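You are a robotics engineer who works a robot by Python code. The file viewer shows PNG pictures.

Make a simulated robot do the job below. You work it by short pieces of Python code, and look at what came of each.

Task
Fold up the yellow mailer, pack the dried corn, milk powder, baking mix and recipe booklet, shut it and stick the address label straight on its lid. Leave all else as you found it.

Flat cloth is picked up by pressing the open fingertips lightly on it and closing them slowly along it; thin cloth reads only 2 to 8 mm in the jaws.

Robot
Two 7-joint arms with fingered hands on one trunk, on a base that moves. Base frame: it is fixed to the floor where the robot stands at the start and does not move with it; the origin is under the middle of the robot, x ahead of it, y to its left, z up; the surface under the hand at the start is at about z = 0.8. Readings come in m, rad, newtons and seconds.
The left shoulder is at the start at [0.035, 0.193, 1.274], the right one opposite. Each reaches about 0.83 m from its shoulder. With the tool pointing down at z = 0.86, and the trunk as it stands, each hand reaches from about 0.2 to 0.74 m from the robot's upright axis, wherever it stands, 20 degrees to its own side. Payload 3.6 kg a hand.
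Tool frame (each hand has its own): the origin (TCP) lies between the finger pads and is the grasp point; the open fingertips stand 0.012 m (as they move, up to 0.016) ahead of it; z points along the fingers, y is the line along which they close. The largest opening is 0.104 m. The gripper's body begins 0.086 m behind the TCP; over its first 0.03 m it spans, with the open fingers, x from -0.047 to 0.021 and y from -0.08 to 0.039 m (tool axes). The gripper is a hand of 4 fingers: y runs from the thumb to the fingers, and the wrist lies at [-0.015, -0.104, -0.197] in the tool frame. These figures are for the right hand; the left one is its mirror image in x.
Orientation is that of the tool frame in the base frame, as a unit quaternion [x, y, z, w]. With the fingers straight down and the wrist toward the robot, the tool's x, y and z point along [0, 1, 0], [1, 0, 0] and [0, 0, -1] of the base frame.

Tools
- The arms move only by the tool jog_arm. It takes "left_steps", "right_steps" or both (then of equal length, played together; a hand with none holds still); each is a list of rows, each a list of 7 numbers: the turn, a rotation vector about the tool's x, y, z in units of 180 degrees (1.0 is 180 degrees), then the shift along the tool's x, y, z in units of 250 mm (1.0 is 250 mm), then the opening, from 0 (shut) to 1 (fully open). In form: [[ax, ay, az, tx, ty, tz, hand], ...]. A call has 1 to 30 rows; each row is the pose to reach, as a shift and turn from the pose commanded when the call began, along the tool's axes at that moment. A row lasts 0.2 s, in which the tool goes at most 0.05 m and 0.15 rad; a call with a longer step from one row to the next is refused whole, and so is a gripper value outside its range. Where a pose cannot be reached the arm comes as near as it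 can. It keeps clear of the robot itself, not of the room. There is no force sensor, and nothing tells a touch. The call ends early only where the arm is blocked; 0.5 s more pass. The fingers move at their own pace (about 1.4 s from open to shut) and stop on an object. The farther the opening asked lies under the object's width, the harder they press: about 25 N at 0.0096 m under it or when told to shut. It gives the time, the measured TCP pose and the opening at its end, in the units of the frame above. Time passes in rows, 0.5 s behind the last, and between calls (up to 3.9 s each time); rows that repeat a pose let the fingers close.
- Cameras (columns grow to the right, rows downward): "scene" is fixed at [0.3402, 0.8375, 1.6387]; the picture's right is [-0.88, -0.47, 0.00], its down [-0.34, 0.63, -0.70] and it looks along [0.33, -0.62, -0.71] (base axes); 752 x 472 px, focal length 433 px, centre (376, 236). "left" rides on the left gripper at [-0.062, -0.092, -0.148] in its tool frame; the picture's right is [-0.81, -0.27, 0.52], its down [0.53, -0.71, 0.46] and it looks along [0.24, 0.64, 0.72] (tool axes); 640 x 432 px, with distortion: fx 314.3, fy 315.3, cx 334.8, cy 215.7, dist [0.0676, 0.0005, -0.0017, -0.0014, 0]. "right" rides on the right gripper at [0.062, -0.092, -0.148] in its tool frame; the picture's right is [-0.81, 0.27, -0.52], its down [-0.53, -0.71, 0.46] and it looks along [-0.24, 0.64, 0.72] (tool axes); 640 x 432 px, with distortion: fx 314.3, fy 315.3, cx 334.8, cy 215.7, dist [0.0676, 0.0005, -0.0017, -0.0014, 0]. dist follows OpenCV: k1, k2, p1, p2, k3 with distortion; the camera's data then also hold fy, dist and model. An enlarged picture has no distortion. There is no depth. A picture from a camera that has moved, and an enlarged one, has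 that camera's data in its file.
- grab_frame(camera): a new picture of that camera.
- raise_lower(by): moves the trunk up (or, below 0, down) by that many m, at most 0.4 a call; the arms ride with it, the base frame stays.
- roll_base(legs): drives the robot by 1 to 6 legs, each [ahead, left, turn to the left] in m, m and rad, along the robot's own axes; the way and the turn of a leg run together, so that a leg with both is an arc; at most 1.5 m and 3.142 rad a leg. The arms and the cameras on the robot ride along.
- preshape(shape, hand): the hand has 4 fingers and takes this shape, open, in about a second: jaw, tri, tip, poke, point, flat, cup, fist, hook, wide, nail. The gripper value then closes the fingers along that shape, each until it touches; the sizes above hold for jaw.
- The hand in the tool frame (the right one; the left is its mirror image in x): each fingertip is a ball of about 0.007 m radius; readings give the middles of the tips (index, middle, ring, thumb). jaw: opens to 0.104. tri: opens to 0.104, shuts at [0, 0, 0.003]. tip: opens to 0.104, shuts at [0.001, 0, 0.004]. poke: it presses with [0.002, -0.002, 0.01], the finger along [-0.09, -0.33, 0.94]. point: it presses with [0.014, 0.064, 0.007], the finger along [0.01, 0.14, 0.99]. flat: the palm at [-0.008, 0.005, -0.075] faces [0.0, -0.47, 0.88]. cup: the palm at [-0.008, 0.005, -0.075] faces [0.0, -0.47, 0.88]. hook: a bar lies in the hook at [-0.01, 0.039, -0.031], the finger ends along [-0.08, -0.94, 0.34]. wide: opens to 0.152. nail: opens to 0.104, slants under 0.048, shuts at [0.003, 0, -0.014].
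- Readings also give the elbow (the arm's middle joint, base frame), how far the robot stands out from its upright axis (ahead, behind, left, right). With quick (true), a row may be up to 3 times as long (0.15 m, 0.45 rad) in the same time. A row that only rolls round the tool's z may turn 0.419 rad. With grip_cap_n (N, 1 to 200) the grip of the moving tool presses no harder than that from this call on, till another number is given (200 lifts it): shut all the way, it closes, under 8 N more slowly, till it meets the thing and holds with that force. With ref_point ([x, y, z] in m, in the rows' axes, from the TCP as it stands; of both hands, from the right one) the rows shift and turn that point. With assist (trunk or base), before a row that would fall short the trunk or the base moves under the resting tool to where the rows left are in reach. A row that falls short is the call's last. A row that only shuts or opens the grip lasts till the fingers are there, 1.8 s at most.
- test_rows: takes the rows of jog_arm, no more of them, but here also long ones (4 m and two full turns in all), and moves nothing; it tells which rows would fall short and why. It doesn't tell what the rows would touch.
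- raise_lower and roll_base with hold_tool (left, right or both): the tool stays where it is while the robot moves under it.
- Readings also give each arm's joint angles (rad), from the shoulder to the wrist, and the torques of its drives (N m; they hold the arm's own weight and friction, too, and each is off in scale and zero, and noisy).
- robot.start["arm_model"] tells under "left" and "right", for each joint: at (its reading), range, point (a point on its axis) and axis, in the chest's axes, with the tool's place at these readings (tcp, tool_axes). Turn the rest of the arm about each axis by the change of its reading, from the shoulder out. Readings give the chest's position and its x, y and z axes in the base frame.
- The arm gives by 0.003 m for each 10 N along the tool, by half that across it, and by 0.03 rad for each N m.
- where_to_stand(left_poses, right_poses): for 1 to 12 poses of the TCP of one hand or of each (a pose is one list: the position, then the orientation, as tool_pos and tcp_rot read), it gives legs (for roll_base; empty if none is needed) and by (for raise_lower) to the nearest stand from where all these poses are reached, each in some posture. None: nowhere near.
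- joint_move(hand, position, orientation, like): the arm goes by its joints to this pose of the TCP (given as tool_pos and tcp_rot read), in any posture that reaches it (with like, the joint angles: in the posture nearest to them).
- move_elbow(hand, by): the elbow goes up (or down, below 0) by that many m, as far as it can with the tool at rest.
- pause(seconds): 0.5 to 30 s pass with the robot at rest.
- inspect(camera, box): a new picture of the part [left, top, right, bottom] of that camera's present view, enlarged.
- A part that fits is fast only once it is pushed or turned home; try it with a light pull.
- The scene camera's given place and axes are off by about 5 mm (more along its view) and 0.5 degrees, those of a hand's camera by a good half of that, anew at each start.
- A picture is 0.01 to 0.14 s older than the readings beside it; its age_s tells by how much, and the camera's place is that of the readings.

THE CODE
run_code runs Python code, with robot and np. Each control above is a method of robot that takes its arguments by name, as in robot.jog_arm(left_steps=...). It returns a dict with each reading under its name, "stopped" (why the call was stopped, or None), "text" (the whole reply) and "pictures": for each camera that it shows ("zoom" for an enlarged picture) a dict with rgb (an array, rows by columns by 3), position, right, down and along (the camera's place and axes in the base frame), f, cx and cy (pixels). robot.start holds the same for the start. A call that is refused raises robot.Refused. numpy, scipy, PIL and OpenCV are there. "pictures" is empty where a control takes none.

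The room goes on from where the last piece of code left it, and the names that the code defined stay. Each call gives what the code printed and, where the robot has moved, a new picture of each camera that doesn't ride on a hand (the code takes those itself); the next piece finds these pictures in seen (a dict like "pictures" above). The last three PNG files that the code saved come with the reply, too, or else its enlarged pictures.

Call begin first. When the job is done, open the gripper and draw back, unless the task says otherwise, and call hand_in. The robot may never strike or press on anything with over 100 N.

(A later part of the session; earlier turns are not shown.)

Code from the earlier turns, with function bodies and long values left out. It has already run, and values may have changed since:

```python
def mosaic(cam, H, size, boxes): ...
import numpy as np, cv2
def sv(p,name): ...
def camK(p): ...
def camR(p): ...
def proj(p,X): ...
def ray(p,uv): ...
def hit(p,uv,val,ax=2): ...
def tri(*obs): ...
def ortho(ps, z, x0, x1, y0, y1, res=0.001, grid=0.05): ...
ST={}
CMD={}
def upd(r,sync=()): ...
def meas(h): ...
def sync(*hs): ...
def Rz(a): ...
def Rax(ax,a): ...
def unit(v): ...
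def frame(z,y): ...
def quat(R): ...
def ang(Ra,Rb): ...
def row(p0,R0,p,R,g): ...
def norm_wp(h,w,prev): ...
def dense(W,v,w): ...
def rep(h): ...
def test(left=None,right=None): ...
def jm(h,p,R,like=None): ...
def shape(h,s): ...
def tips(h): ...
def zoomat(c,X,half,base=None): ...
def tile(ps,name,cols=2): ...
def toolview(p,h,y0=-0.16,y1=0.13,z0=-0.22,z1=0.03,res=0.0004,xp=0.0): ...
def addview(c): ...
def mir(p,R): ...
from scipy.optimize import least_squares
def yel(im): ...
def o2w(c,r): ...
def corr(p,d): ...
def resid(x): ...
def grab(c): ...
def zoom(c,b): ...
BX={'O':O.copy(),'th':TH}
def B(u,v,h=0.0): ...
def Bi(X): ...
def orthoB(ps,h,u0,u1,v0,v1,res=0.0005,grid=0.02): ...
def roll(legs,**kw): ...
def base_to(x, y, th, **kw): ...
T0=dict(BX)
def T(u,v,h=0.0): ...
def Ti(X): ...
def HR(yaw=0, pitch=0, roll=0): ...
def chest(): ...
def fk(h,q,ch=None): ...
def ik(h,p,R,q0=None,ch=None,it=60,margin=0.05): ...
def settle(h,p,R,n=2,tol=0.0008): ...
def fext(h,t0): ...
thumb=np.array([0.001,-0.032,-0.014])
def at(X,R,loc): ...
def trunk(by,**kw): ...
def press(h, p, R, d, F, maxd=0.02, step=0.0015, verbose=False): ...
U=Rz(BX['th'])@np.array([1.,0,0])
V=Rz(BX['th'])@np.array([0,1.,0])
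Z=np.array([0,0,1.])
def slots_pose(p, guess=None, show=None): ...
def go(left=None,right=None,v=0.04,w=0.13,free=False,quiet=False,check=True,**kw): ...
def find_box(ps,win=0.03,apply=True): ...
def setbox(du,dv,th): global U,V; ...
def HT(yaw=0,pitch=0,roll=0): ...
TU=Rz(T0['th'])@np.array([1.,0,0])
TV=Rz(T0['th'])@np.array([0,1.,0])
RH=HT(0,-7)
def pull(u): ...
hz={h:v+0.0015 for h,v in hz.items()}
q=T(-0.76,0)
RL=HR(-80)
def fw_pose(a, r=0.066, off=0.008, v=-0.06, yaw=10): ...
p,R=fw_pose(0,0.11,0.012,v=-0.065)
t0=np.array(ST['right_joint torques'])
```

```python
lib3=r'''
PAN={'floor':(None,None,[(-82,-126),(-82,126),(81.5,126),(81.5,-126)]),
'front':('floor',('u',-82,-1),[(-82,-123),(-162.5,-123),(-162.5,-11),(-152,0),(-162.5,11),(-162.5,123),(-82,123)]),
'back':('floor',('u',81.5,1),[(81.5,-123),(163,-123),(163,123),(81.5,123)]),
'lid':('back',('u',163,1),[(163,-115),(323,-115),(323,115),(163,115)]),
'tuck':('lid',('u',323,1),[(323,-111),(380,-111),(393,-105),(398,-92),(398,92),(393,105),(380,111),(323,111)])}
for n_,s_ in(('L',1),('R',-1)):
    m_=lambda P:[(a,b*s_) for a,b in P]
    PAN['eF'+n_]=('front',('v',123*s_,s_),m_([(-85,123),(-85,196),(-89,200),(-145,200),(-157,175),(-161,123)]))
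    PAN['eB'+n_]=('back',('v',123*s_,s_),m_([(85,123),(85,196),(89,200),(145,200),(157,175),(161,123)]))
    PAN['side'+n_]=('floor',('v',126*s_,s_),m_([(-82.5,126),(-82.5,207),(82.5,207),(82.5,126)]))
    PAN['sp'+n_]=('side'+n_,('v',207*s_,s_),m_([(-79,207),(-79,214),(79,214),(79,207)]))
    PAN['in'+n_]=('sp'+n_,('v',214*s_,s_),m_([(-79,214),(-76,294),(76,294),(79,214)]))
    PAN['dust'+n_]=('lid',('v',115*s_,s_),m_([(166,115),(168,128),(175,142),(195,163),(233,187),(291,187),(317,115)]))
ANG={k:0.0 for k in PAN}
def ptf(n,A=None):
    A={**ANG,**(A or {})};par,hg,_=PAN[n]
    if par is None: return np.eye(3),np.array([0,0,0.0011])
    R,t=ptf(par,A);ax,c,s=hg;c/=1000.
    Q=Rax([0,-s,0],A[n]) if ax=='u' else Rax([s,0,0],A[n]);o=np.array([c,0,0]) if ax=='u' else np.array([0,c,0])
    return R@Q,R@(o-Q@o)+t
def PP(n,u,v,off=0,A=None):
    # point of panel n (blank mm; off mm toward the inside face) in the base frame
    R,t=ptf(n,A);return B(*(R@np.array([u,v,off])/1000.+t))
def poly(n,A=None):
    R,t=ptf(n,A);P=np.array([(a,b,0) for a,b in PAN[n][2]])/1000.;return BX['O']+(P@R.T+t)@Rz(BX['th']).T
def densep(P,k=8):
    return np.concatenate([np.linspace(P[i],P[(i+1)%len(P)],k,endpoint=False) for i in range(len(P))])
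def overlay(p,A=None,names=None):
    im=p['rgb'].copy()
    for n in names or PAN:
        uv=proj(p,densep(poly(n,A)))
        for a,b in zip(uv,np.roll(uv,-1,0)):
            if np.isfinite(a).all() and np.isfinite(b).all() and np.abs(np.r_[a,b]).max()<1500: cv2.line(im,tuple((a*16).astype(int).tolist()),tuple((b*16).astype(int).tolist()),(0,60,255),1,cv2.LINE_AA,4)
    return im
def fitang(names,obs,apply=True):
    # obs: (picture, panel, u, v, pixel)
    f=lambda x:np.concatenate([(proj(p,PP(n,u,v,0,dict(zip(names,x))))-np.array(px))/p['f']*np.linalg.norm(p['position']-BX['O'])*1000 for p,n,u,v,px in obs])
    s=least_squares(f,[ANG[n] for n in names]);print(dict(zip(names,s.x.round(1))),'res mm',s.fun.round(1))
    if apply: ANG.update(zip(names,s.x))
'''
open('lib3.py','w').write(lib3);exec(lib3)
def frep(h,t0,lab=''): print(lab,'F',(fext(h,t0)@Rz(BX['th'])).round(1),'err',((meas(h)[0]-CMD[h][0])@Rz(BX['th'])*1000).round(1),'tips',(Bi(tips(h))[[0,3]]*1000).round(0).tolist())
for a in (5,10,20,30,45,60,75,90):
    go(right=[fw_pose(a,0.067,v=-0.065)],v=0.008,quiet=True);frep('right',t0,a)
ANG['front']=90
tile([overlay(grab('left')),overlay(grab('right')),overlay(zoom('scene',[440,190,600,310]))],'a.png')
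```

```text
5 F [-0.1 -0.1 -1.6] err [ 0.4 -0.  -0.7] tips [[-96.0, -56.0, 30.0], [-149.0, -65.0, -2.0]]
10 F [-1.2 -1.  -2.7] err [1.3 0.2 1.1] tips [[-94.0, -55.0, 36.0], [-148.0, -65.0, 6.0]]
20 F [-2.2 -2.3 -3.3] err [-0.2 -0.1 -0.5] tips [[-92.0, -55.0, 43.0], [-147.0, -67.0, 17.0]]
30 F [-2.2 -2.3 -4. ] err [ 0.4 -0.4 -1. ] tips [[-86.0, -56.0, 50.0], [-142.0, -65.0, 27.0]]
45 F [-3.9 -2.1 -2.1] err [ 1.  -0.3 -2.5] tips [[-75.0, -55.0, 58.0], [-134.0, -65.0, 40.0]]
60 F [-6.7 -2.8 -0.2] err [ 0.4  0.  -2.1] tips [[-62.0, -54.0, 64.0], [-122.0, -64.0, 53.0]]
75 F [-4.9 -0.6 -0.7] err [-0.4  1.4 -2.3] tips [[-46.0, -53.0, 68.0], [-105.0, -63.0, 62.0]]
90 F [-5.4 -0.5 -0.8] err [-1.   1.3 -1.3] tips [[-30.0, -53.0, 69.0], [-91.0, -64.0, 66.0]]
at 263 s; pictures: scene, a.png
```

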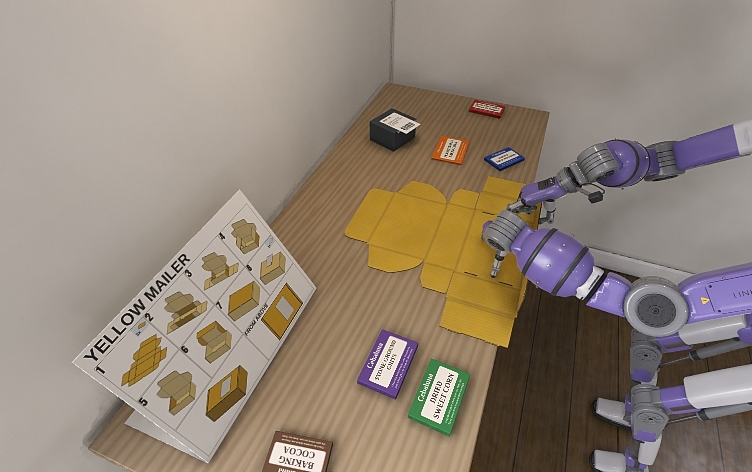

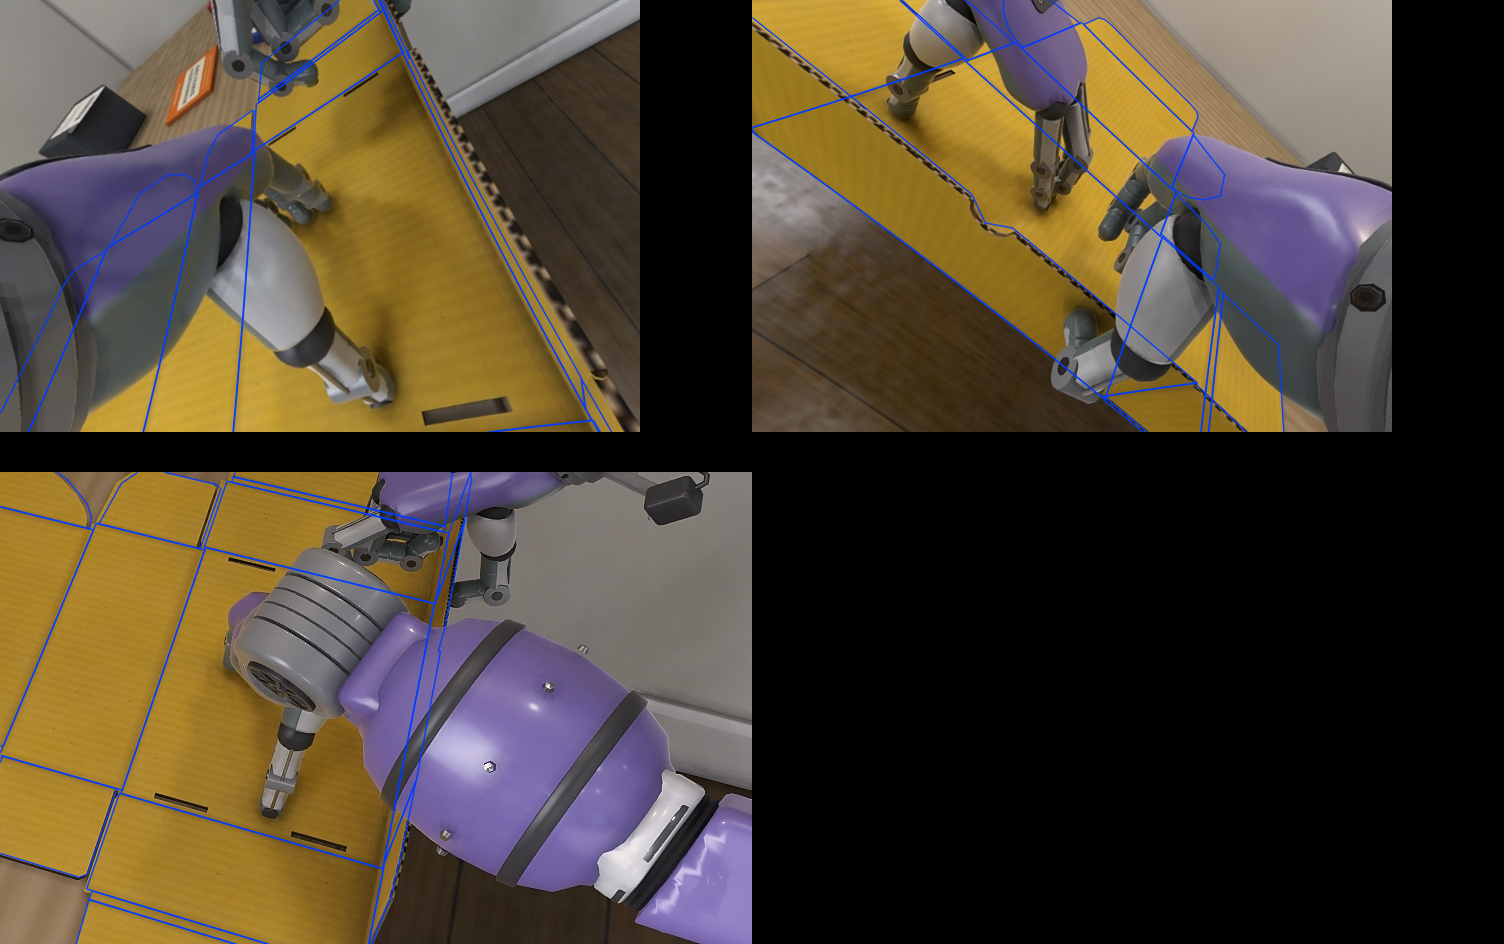

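```python
for a in (80,70,60,50,40,30,20):
    go(right=[fw_pose(a,0.067,v=-0.065)],v=0.008,quiet=True);frep('right',t0,a)
r1=grab('right');l1=grab('left')
upd(robot.pause(seconds=10));r2=grab('right')
tile([l1,r1,r2],'a.png')
```

```text
80 F [-4.4 -0.2  1.9] err [-0.2  1.1  0.4] tips [[-40.0, -53.0, 71.0], [-101.0, -63.0, 67.0]]
70 F [-3.3 -0.9  2.1] err [1.2 0.3 0.1] tips [[-50.0, -54.0, 70.0], [-112.0, -64.0, 61.0]]
60 F [-4.8 -1.6  3.6] err [ 2.  -0.6  1.3] tips [[-60.0, -55.0, 68.0], [-119.0, -66.0, 57.0]]
50 F [-3.4 -1.   2.2] err [ 0.6 -0.1  0.7] tips [[-71.0, -55.0, 63.0], [-129.0, -65.0, 49.0]]
40 F [-4.5 -1.6  3.2] err [ 0.5 -1.   1.1] tips [[-79.0, -56.0, 58.0], [-137.0, -66.0, 40.0]]
30 F [-2.4 -1.2  2.3] err [ 2.7 -0.   1.4] tips [[-84.0, -55.0, 52.0], [-140.0, -65.0, 30.0]]
20 F [-4.3 -1.2  3.6] err [ 1.3 -0.7  0.2] tips [[-91.0, -56.0, 43.0], [-145.0, -66.0, 18.0]]
at 286 s; pictures: scene, a.png
```

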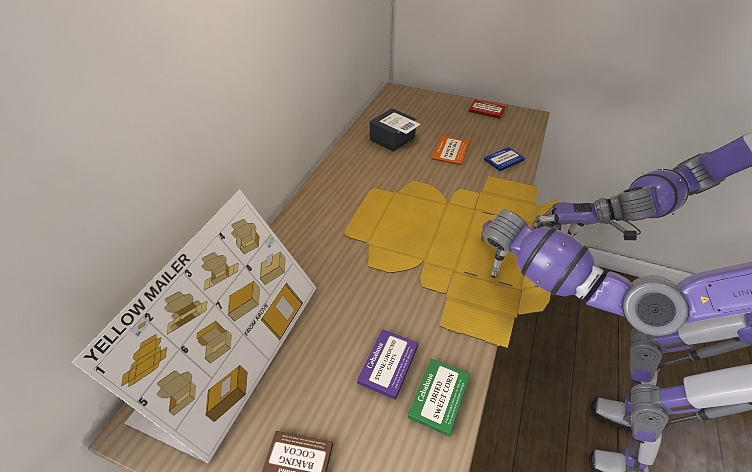

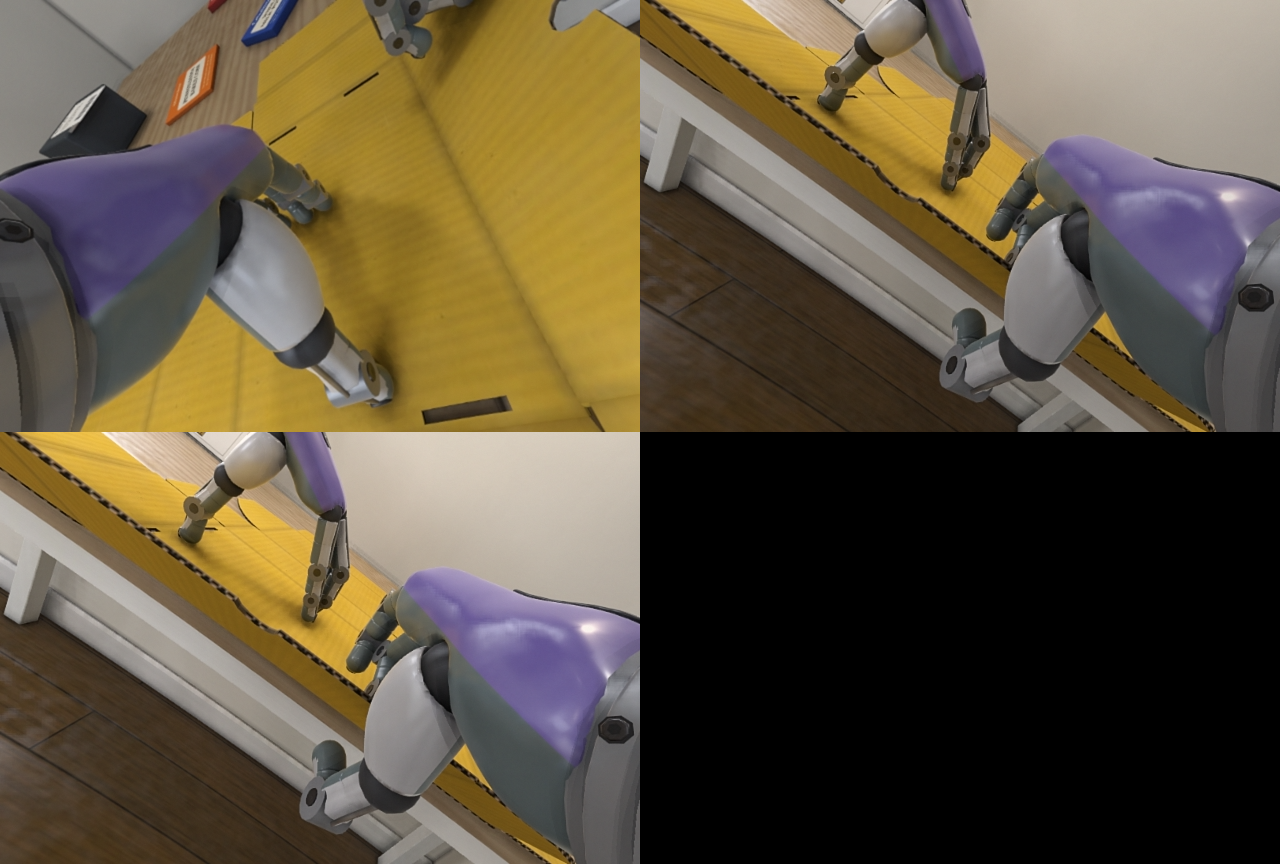

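```python
fitang(['front'],[(r1,'front',-162.5,11,(237,167)),(r1,'front',-162.5,-11,(281,199))])
go(right=[fw_pose(a,0.067,v=-0.065) for a in (30,45,60,75,90)],v=0.012,quiet=True)
for a in (100,110,120,130):
    go(right=[fw_pose(a,0.066,v=-0.065)],v=0.008,quiet=True);frep('right',t0,a)
ANG['front']=130
a1=overlay(grab('right'),names=['front','floor']);a2=overlay(grab('left'),names=['front','floor'])
tile([a1,a2,zoom('scene',[440,190,600,310])],'a.png')
```

```text
{'front': np.float64(41.2)} res mm [-1.6 -1.9 -2.6 -1.6]
100 F [-5.7 -0.8  1.6] err [-1.3 -0.1 -0.5] tips [[-18.0, -54.0, 66.0], [-79.0, -65.0, 67.0]]
110 F [-6.2 -0.6  1.4] err [-0.8 -0.5  1.7] tips [[-6.0, -55.0, 63.0], [-66.0, -66.0, 69.0]]
120 F [-4.7  0.   0.5] err [0.2 0.2 1.6] tips [[5.0, -54.0, 56.0], [-54.0, -65.0, 65.0]]
130 F [-5.9 -0.2  1.6] err [-1.4  1.7  0.2] tips [[14.0, -53.0, 47.0], [-47.0, -64.0, 57.0]]
at 297 s; pictures: scene, a.png
```

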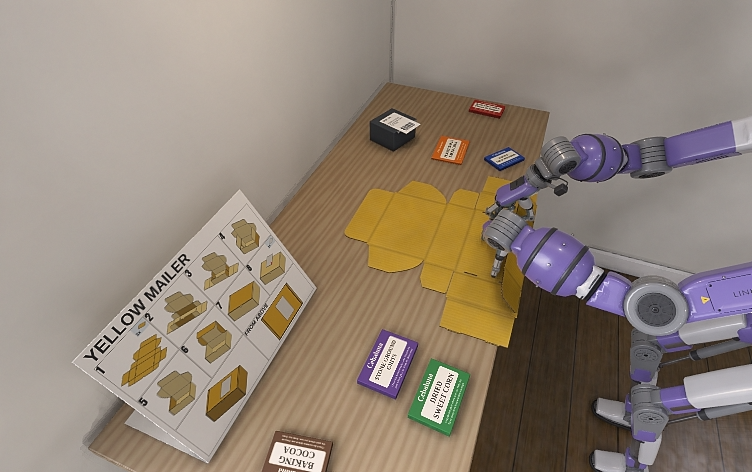

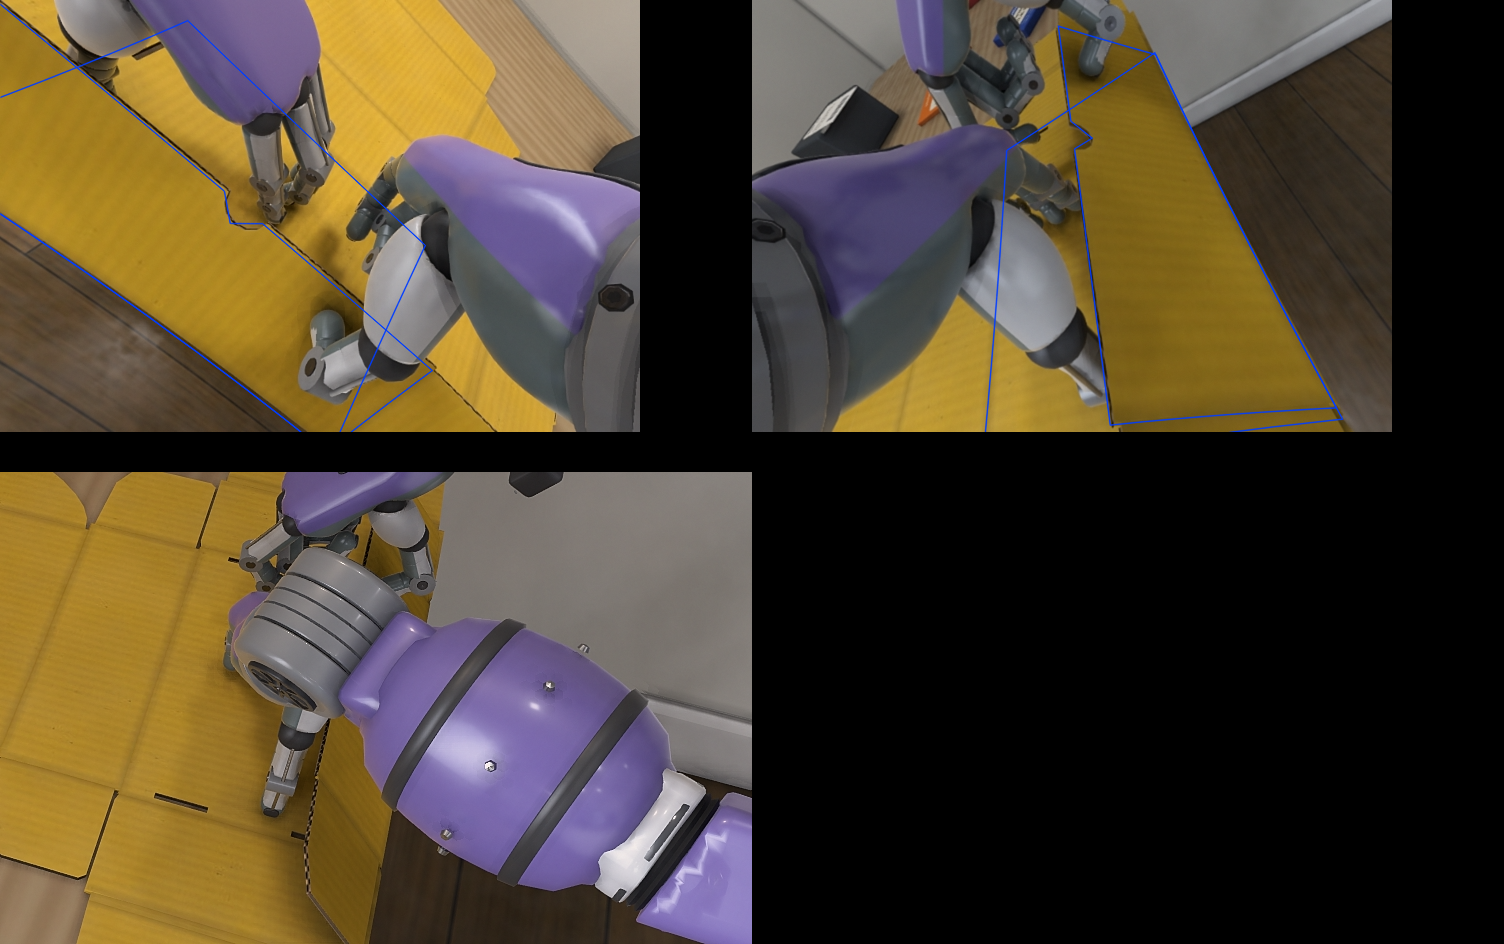

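```python
def autoang(n,ps,lo,hi,names=None,apply=True,step=0.5):
    if isinstance(ps,dict): ps=[ps]
    G=[]
    for p in ps:
        g=cv2.GaussianBlur(p['rgb'].astype(np.float32),(0,0),1.2);G.append((cv2.Sobel(g,cv2.CV_32F,1,0),cv2.Sobel(g,cv2.CV_32F,0,1)))
    As=np.arange(lo,hi,step);S=[]
    for a in As:
        sc_=0
        for m in names or [n]:
            P=poly(m,{n:a})
            for i in range(len(P)-1):
                L=np.linalg.norm(P[i+1]-P[i]);k=max(2,int(L/0.003))
                for p,(gx,gy) in zip(ps,G):
                    uv=proj(p,np.linspace(P[i],P[i+1],k));d=np.gradient(uv,axis=0);d/=np.linalg.norm(d,axis=1,keepdims=True)+1e-9
                    ok=np.isfinite(uv).all(1)&(uv[:,0]>1)&(uv[:,1]>1)&(uv[:,0]<gx.shape[1]-2)&(uv[:,1]<gx.shape[0]-2)
                    x,y=uv[ok].round().astype(int).T;nn=d[ok]
                    al=np.linalg.norm(gx[y,x]*nn[:,1:2]-gy[y,x]*nn[:,0:1],axis=1);tg=np.linalg.norm(gx[y,x]*nn[:,0:1]+gy[y,x]*nn[:,1:2],axis=1)
                    sc_+=np.clip(al-tg,0,60).sum()
        S.append(sc_)
    S=cv2.GaussianBlur(np.array(S,float).reshape(-1,1),(1,0),1.5).ravel();a=As[S.argmax()];print(n,'angle',a,'contrast %.2f'%(S.max()/np.median(S)))
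    if apply: ANG[n]=a
    return a
go(right=[fw_pose(a,0.067,v=-0.065) for a in (120,105,90,75,60)],v=0.012,quiet=True)
r1=grab('right');l1=grab('left');autoang('front',[r1,l1],50,120,['front','eFL','eFR'])
tile([overlay(r1,names=['front']),overlay(l1,names=['front'])],'a.png')
```

```text
front angle 77.5 contrast 2.21
at 304 s; pictures: scene, a.png
```

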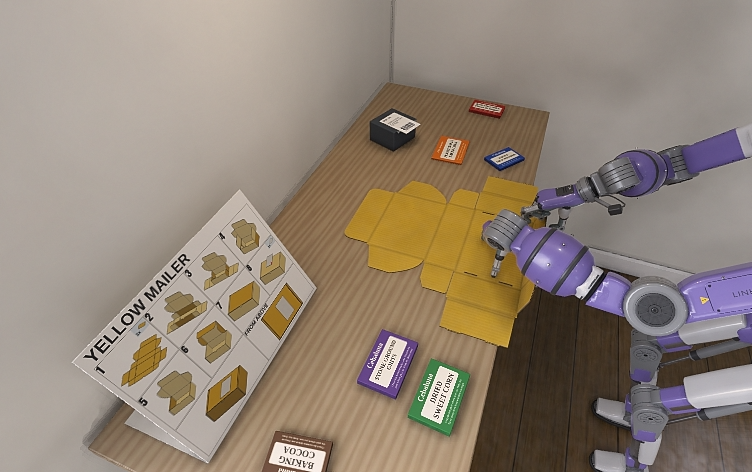

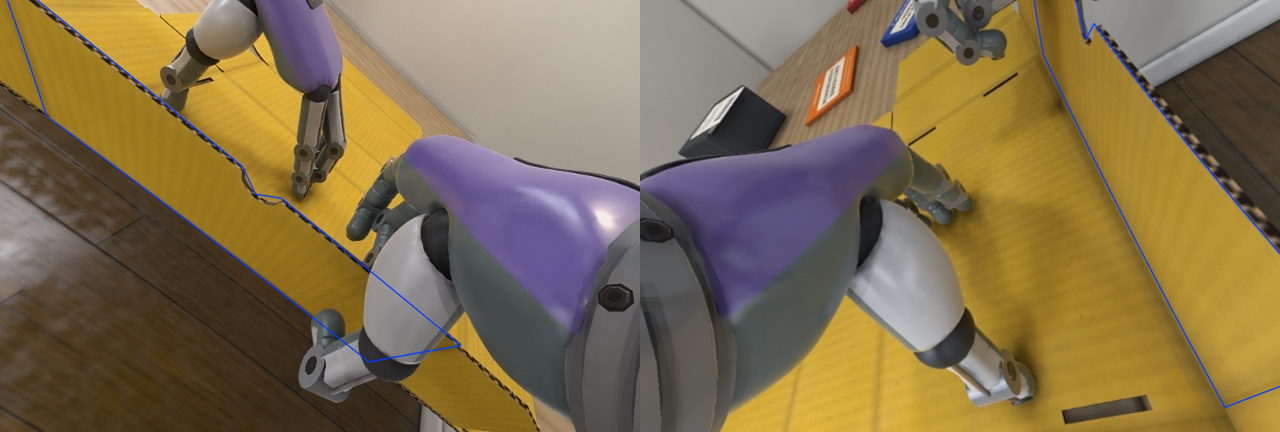

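```python
p,R=fw_pose(60,0.10,v=-0.065)
go(right=[(p,R),(p+Z*0.08,R),(B(-0.1,-0.30,0.18),HR(40))],free=True)
go(left=[(B(0,0.05,0.16),RL)],free=True)
cp,cR=chest();print(Ti(cp),np.degrees(np.arcsin(-cR[2,0])))
def chest_at(u,v,by,yaw=0):
    dx=np.interp(by,[-0.2,-0.12,-0.07,0,0.03],[0.07,0.058,0.048,0.0156,0.0]);z=np.interp(by,[-0.2,-0.12,-0.07,0,0.03],[1.07,1.152,1.201,1.2793,1.31]);pt=np.interp(by,[-0.2,-0.12,-0.07,0,0.03],[36,30,25.5,15.9,12])
    Q=Rz(T0['th']+yaw);p=T(u,v)+Q@np.array([dx,0,0]);p[2]=z;return p,Q@Rax([0,1,0],pt)
def feas(h,poses,ch,q0=None):
    q=np.array(ST[h+'_joint angles']) if q0 is None else q0;es=[]
    for p,R in poses:
        q,e,pts=ik(h,p,R,q,ch);es.append(int(e*1000))
    return es
mid={'right':np.array([-0.0114,0.105,-0.019]),'left':np.array([0.0114,0.105,-0.019])}
def peg(u,v,h,yaw=90,pitch=15,roll=0): R=HR(yaw,pitch,roll);return at(B(u,v,h),R,mid['right']),R
rp=[peg(0.22,-0.22,0.03,80),peg(0.22,-0.15,0.01,80),peg(0.2,-0.15,0.12,85),peg(0.1,-0.15,0.18,90),peg(0.0,-0.11,0.12,105,0),peg(-0.02,-0.1,0.08,105,0)]
lp=[(B(-0.015,0.255,0.05),HR(-25)),(B(-0.015,0.255,0.02),HR(-25,20)),(B(-0.02,0.05,0.01),HR(-80))]
for bu in (-0.5,-0.55,-0.6):
    for by in (0,-0.07,-0.12):
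        ch=chest_at(bu,0,by);print(bu,by,feas('right',rp,ch),feas('left',lp,ch))
```

```text
right p [ 0.37   -0.3181  0.9794] err mm [ 3.2 -1.2 -0.6] deg 0.6 w 0.0465 q [ 1.01  1.07 -0.29  1.84  1.41 -1.35 -0.28] tq [10.7  9.5  5.9  2.4  0.2  0.6  0.1]
left p [0.4211 0.0456 0.9611] err mm [-2.5  2.9  1.1] deg 0.4 w 0.1015 q [ 1.47  0.28 -0.57  1.24  1.21 -1.59 -0.8 ] tq [16.  -0.5  5.8  3.9  0.7  0.3 -0. ]
[-0.7094 -0.0007  0.4012] 26.09750091922337
-0.5 0 [33, 20, 20, 86, 138, 139] [0, 0, 0]
-0.5 -0.07 [0, 0, 0, 0, 0, 0] [4, 0, 0]
-0.5 -0.12 [0, 0, 0, 0, 0, 0] [29, 6, 0]
-0.55 0 [64, 53, 11, 0, 0, 0] [0, 0, 0]
-0.55 -0.07 [13, 0, 0, 0, 0, 0] [0, 0, 0]
-0.55 -0.12 [0, 0, 0, 0, 0, 0] [0, 0, 0]
-0.6 0 [97, 86, 48, 22, 72, 75] [0, 0, 0]
-0.6 -0.07 [48, 34, 4, 0, 0, 0] [0, 0, 0]
-0.6 -0.12 [28, 9, 0, 0, 0, 0] [0, 0, 0]
at 311 s; pictures: scene
```

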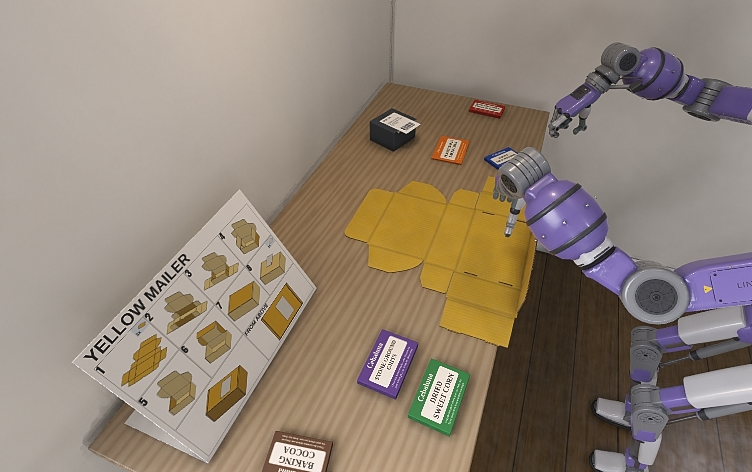

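```python
go(left=[(B(-0.02,0.2,0.2),HR(-40))],right=[(B(-0.05,-0.30,0.22),HR(60))],free=True,quiet=True)
q=T(-0.53,0);base_to(q[0],q[1],T0['th']);trunk(-0.02)
thL=np.array([0,-0.059,0.002])
RL=HR(-15,0)
go(left=[(at(B(-0.070,0.275,0.10),RL,thL),RL),(at(B(-0.070,0.275,0.03),RL,thL),RL)],free=True)
find_box([grab('left'),grab('right')])
shape('right','flat')
print(Bi(tips('left')))
tile([overlay(grab('left')),overlay(grab('right'))],'a.png')
```

```text
None [0.0666, -0.0554, 0.116] [0.649, 0.26, 0.442, 0.508]
None [-0.405, 0.132] [-0.3155 -0.0025  0.3808]
Traceback (most recent call last):
  File "code37", line 6, in <module>
    go(left=[(at(B(-0.070,0.275,0.10),RL,thL),RL),(at(B(-0.070,0.275,0.03),RL,thL),RL)],free=True)
    ~~^^^^^^^^^^^^^^^^^^^^^^^^^^^^^^^^^^^^^^^^^^^^^^^^^^^^^^^^^^^^^^^^^^^^^^^^^^^^^^^^^^^^^^^^^^^^
  File "code26", line 10, in go
    if 'fall short' in t: raise RuntimeError('NOT MOVED (%d rows): '%len(idx)+t.split('\n'+'left fingertips')[0].split('\nright fingertips')[0])
                          ^^^^^^^^^^^^^^^^^^^^^^^^^^^^^^^^^^^^^^^^^^^^^^^^^^^^^^^^^^^^^^^^^^^^^^^^^^^^^^^^^^^^^^^^^^^^^^^^^^^^^^^^^^^^^^^^^^^^^^
RuntimeError: NOT MOVED (9 rows): left hand would fall short: row 7 (row 7: joint 4 at its end (1 is at the shoulder); short by 0.02 m and 0.035 rad; another posture of the arm reaches the last pose; with assist the robot looks for a place from which the rows are in reach)
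at 316 s; pictures: scene
```

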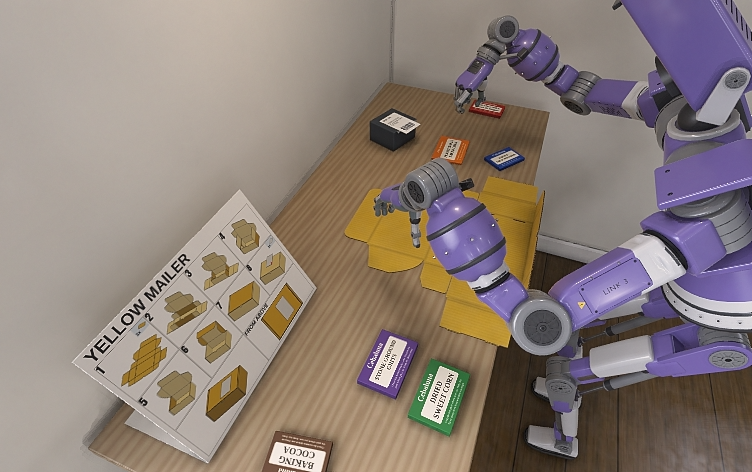

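```python
RL=HR(-35,0)
X=B(-0.070,0.28,0.0)
test(left=[(at(X+U*0.05+Z*0.06,RL,thL),RL),(at(X+Z*0.02,RL,thL),RL),(at(X,Rax(V,-20)@RL,thL),Rax(V,-20)@RL)])
go(left=[(at(X+U*0.05+Z*0.06,RL,thL),RL),(at(X+Z*0.03,RL,thL),RL)],free=True)
shape('right','flat')
find_box([grab('left'),grab('right')])
print(Bi(tips('left')))
tile([overlay(grab('left')),overlay(grab('right'))],'a.png')
```

```text
every row is in reach
left fingertips at the last pose, as now bent (base frame): [[0.421, 0.202, 0.83], [0.43, 0.217, 0.833], [0.436, 0.231, 0.84], [0.326, 0.263, 0.799]]
left p [0.3793 0.2356 0.8322] err mm [1.  0.8 0.2] deg 0.3 w 0.1014 q [-0.01  0.91  0.22  2.39  0.98 -1.1  -0.1 ] tq [2.2 8.1 5.5 3.4 0.4 0.4 0.1]
right flat 0.0961 [[0.0105, 0.0933, -0.0217], [-0.0108, 0.1029, -0.0173], [-0.0325, 0.091, -0.0182], [0.0483, 0.0513, -0.0452]]
box: n 2 shift mm [ 1.8 -0.6] turn 0.58 res 0.7 -> table frame [-163.2    0.1    0. ] 0.72
[[ 0.024   0.2089  0.0287]
 [ 0.035   0.2226  0.0278]
 [ 0.0448  0.2364  0.0319]
 [-0.0674  0.2825  0.0296]]
at 319 s; pictures: scene, a.png
```

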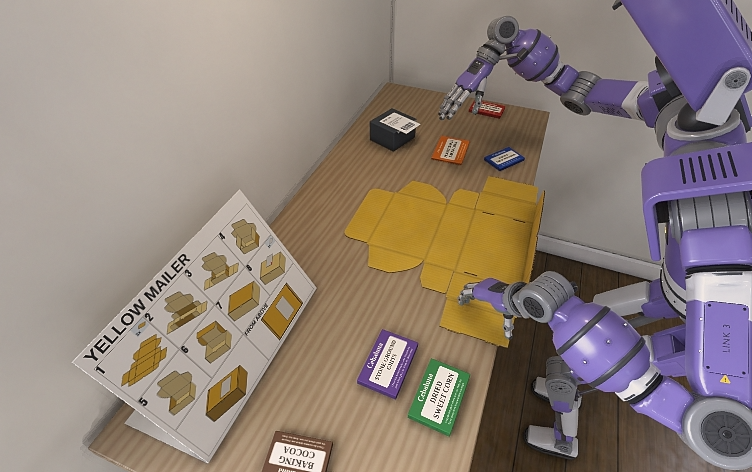

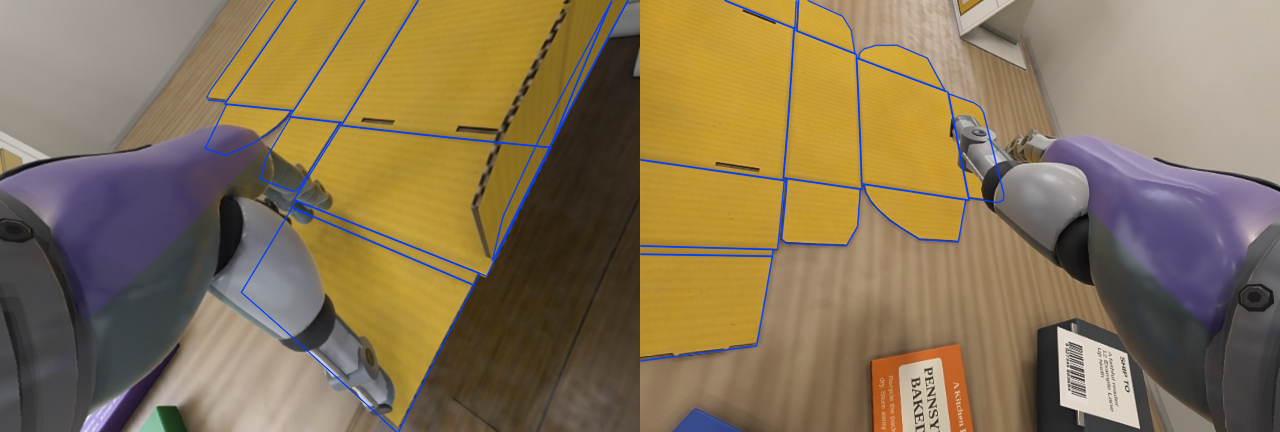

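```python
s1=zoom('scene',[450,180,600,330]);l1=grab('left')
autoang('front',[s1,l1],60,120,['front','eFL','eFR'])
autoang('eFL',[s1,l1],-20,30);autoang('eFR',[s1],-20,30)
tile([overlay(s1,names=['front','eFL','eFR']),overlay(l1,names=['front','eFL','eFR'])],'a.png')
```

```text
front angle 87.0 contrast 2.58
eFL angle 0.0 contrast 2.84
eFR angle 0.0 contrast 3.08
at 319 s; pictures: a.png
```

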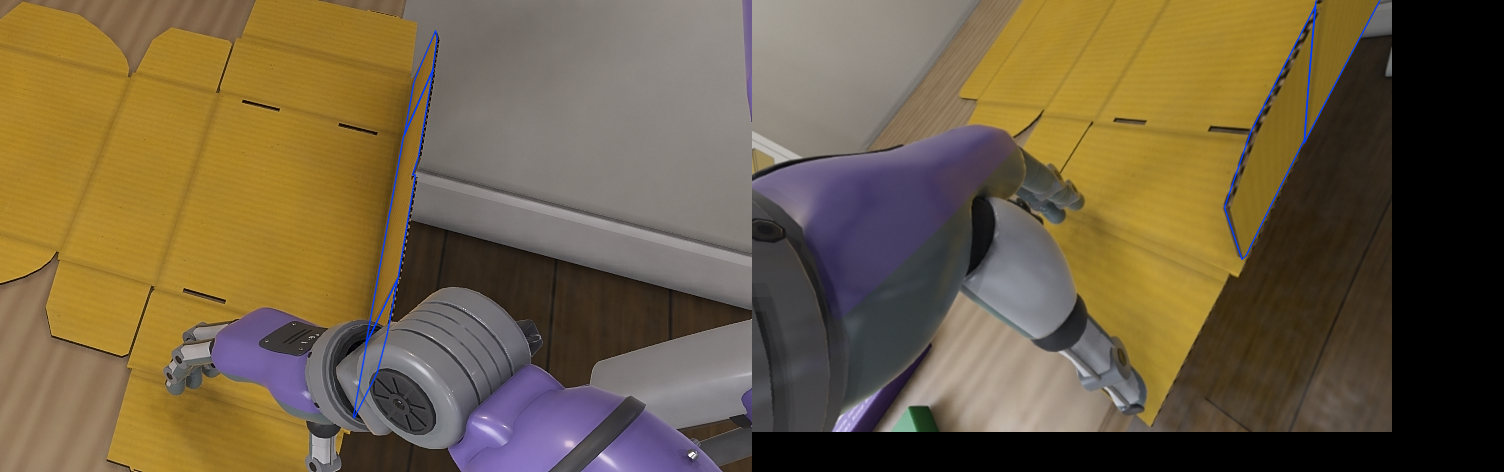

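```python
X=B(-0.069,0.278,0.016);p=at(X,RL,thL);settle('left',p,RL)
press('left',p,RL,-Z,5,step=0.0015,maxd=0.015)
pL0=CMD['left'][0].copy();piv=T(-0.221,0.278,0.0);t0L=np.array(ST['left_joint torques'])
def rock(a,dz=0): Q=Rax(TV,-a);return piv+Q@(pL0-piv)-Z*dz,Q@RL
for a in (5,10,15):
    go(left=[rock(a,0.0001*a)],w=0.03,quiet=True);frep('left',t0L,a)
tile([grab('left'),grab('right'),zoom('scene',[330,160,570,350])],'a.png')
```

```text
left press s 0.0045 f [-1.5  1.   5.9] lag 1.1 tips [[22.7, 205.1, 11.7], [33.7, 218.8, 10.9], [43.4, 232.6, 15.0], [-68.9, 278.4, 11.5]]
5 F [ 0.9 -0.7 -3.6] err [-2.1 -0.1 -1.2] tips [[19.0, 205.0, 15.0], [-72.0, 278.0, 8.0]]
10 F [ 1.  -0.  -2.1] err [-1.4  0.2  0.4] tips [[18.0, 205.0, 23.0], [-72.0, 279.0, 8.0]]
15 F [0.1 1.1 2.3] err [-1.5  0.9  1.1] tips [[16.0, 206.0, 29.0], [-73.0, 280.0, 8.0]]
at 327 s; pictures: scene, a.png
```

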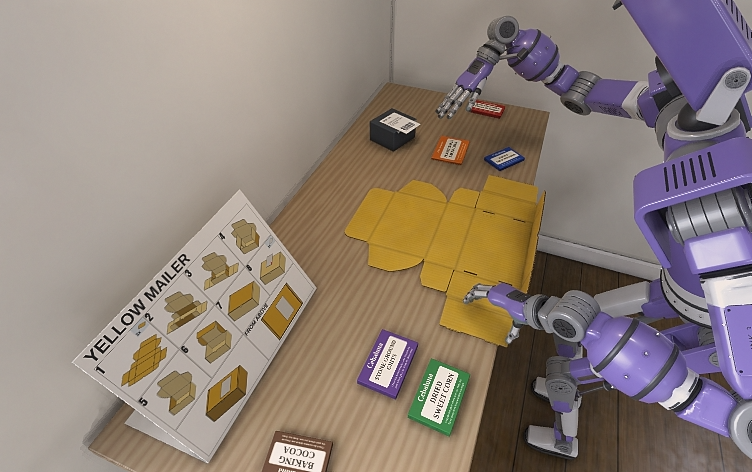

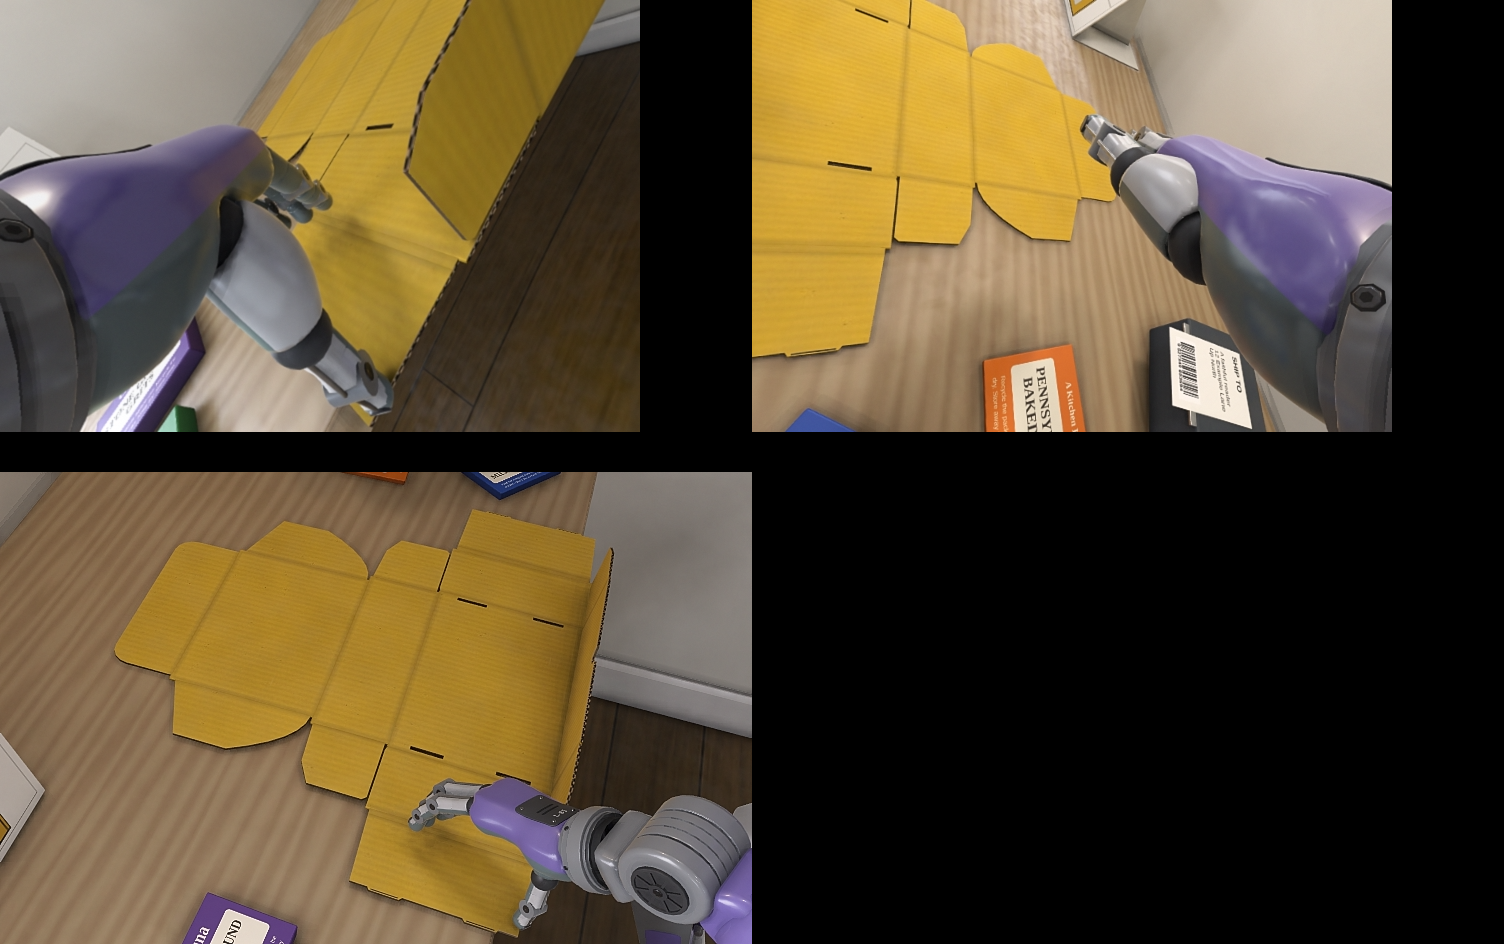

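```python
ims=[]
for dz in (0.0035,0.0055,0.0075):
    p,R=rock(17,dz);go(left=[(p+TU*0.002,R)],w=0.03,quiet=True);frep('left',t0L,dz)
    ims.append(zoom('scene',[330,160,570,350]))
tile(ims+[grab('left')],'a.png')
```

```text
0.0035 F [-4.9  4.8  5.1] err [-1.4  2.5  2. ] tips [[17.0, 208.0, 30.0], [-72.0, 280.0, 7.0]]
0.0055 F [-2.9  3.8  4.6] err [-2.3  1.   1.4] tips [[16.0, 206.0, 28.0], [-74.0, 277.0, 3.0]]
0.0075 F [-6.7  5.6  9.8] err [-1.5  0.   4.4] tips [[17.0, 205.0, 29.0], [-72.0, 277.0, 6.0]]
at 334 s; pictures: scene, a.png
```

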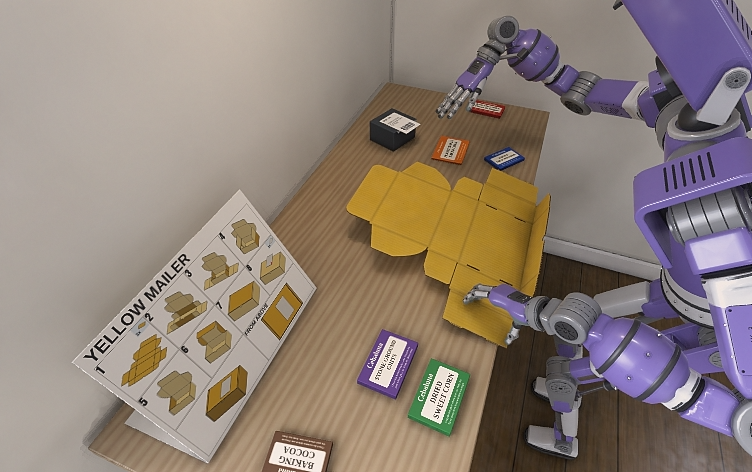

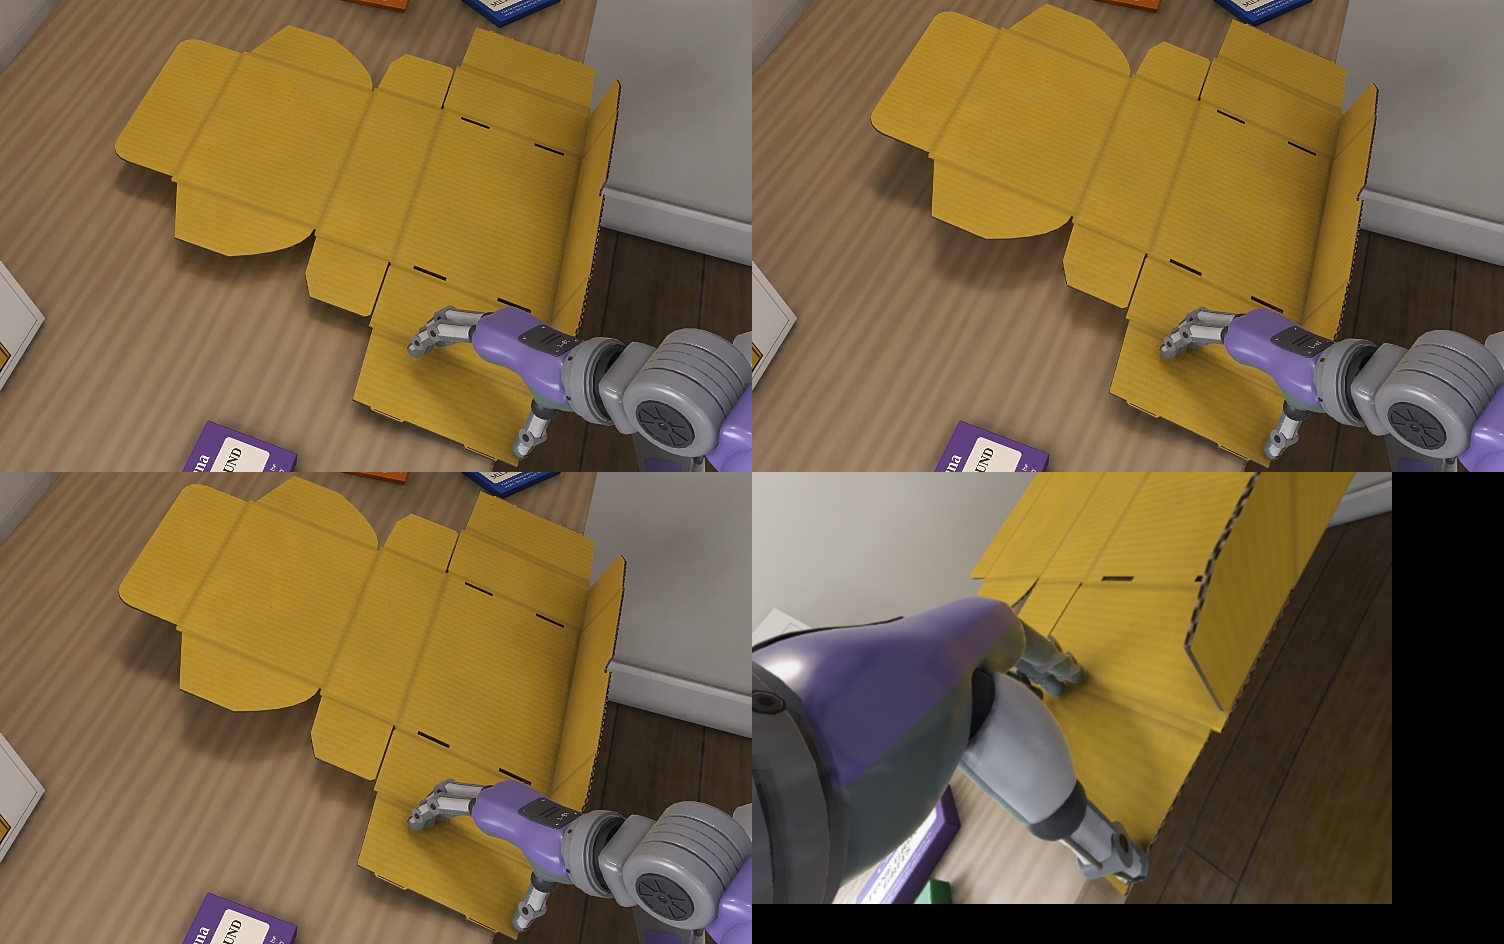

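```python
s1=zoom('scene',[340,150,500,250]);r1=zoom('right',[100,30,400,290])
tile([s1,r1],'a.png');print(ST['right_fingertips'],ST['right_width'])
```

```text
[[0.0128, 0.0958, -0.0235], [-0.0111, 0.1062, -0.0198], [-0.0324, 0.095, -0.0203], [0.0413, 0.0573, -0.0471]] 0.0001
at 336 s; pictures: a.png
```

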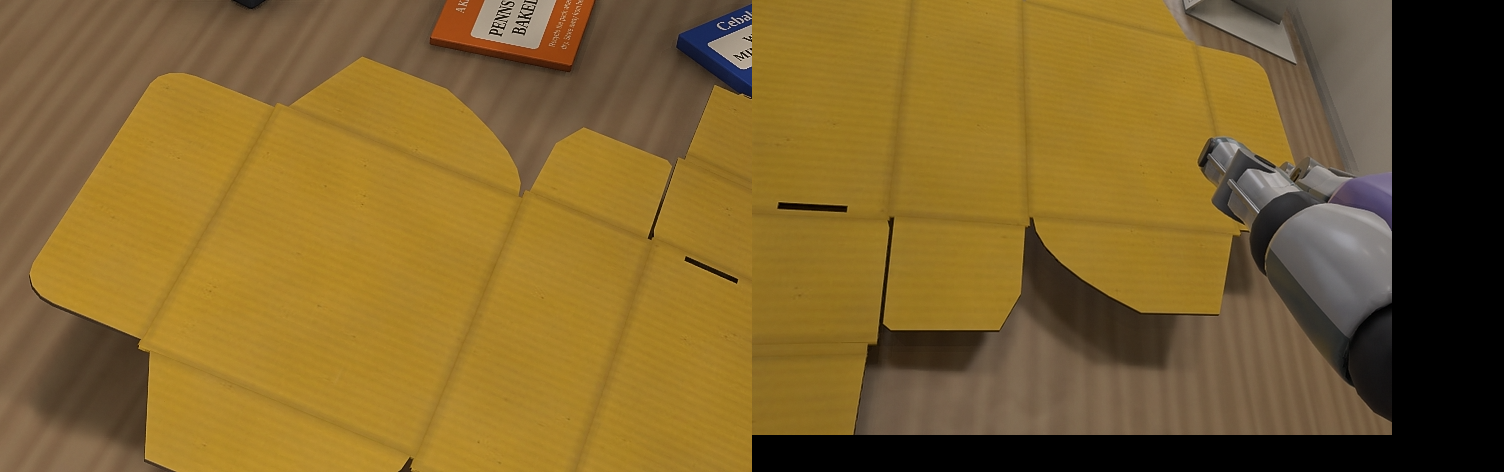

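```python
for n,a,b in [('dust far',(363,57),(1220-752,314)),('dust near',(447,88),(1142-752,313)),('ear far',(583,127),(1000-752,330)),('lid corner',(277,103),(1240-752,234)),('slot',(685,258),(847-752,209))]:
    X,e=tri((s1,a),(r1,b));print(n,Bi(X)*1000,e)
test(right=[peg(0.235,-0.24,0.10,80,10),peg(0.235,-0.23,0.016,80,15),peg(0.235,-0.14,0.016,80,15),peg(0.2,-0.14,0.12,85),peg(0.1,-0.14,0.18,90),peg(0.0,-0.11,0.12,105,0),peg(-0.02,-0.1,0.08,105,0)])
```

```text
dust far [ 281.5553 -190.1006   71.5416] [0.0001, 0.0001]
dust near [ 225.2394 -190.248    61.6749] [0.0003, 0.0003]
ear far [ 138.3852 -202.644    45.6847] [0.0006, 0.0006]
lid corner [ 314.4075 -117.7774   76.9358] [0.0004, 0.0004]
slot [  55.7557 -121.6264   28.5187] [0.0003, 0.0003]
right hand would fall short: row 2 (row 2: the arm is stretched; short by 0.045 m and 0.035 rad; another posture of the arm reaches the last pose; with assist the robot looks for a place from which the rows are in reach)
right fingertips at the last pose, as now bent (base frame): [[0.406, -0.126, 0.883], [0.424, -0.108, 0.879], [0.447, -0.11, 0.879], [0.394, -0.173, 0.906]]
at 339 s; pictures: scene
```

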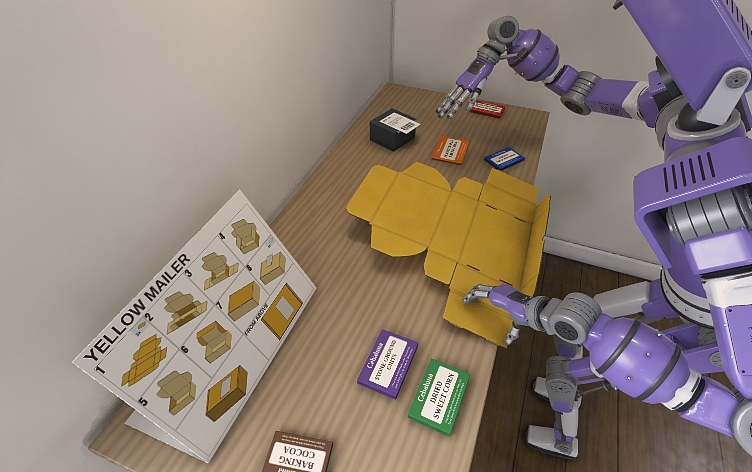

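```python
idxR=np.array([0.0125,0.096,-0.0235])
def pegi(u,v,h,yaw=90,pitch=18,roll=0): R=HR(yaw,pitch,roll);return at(B(u,v,h),R,idxR),R
path=[pegi(0.23,-0.24,0.13,62,10),pegi(0.22,-0.225,0.035,62,18),pegi(0.238,-0.15,0.03,68,18)]
go(right=path,v=0.025,free=True)
print(Bi(tips('right')))
tile([grab('right'),zoom('scene',[340,120,520,250])],'a.png')
```

```text
right p [ 0.679  -0.2092  0.7773] err mm [ 0.8  0.1 -0.7] deg 0.2 w 0.0001 q [ 1.16  0.49 -0.27  0.88  1.5  -1.34 -1.47] tq [14.   5.9  3.3  5.3  1.   0.2  0. ]
[[ 0.2393 -0.151   0.031 ]
 [ 0.2644 -0.1487  0.0291]
 [ 0.2802 -0.1667  0.0261]
 [ 0.1953 -0.1802  0.0398]]
at 346 s; pictures: scene, a.png
```

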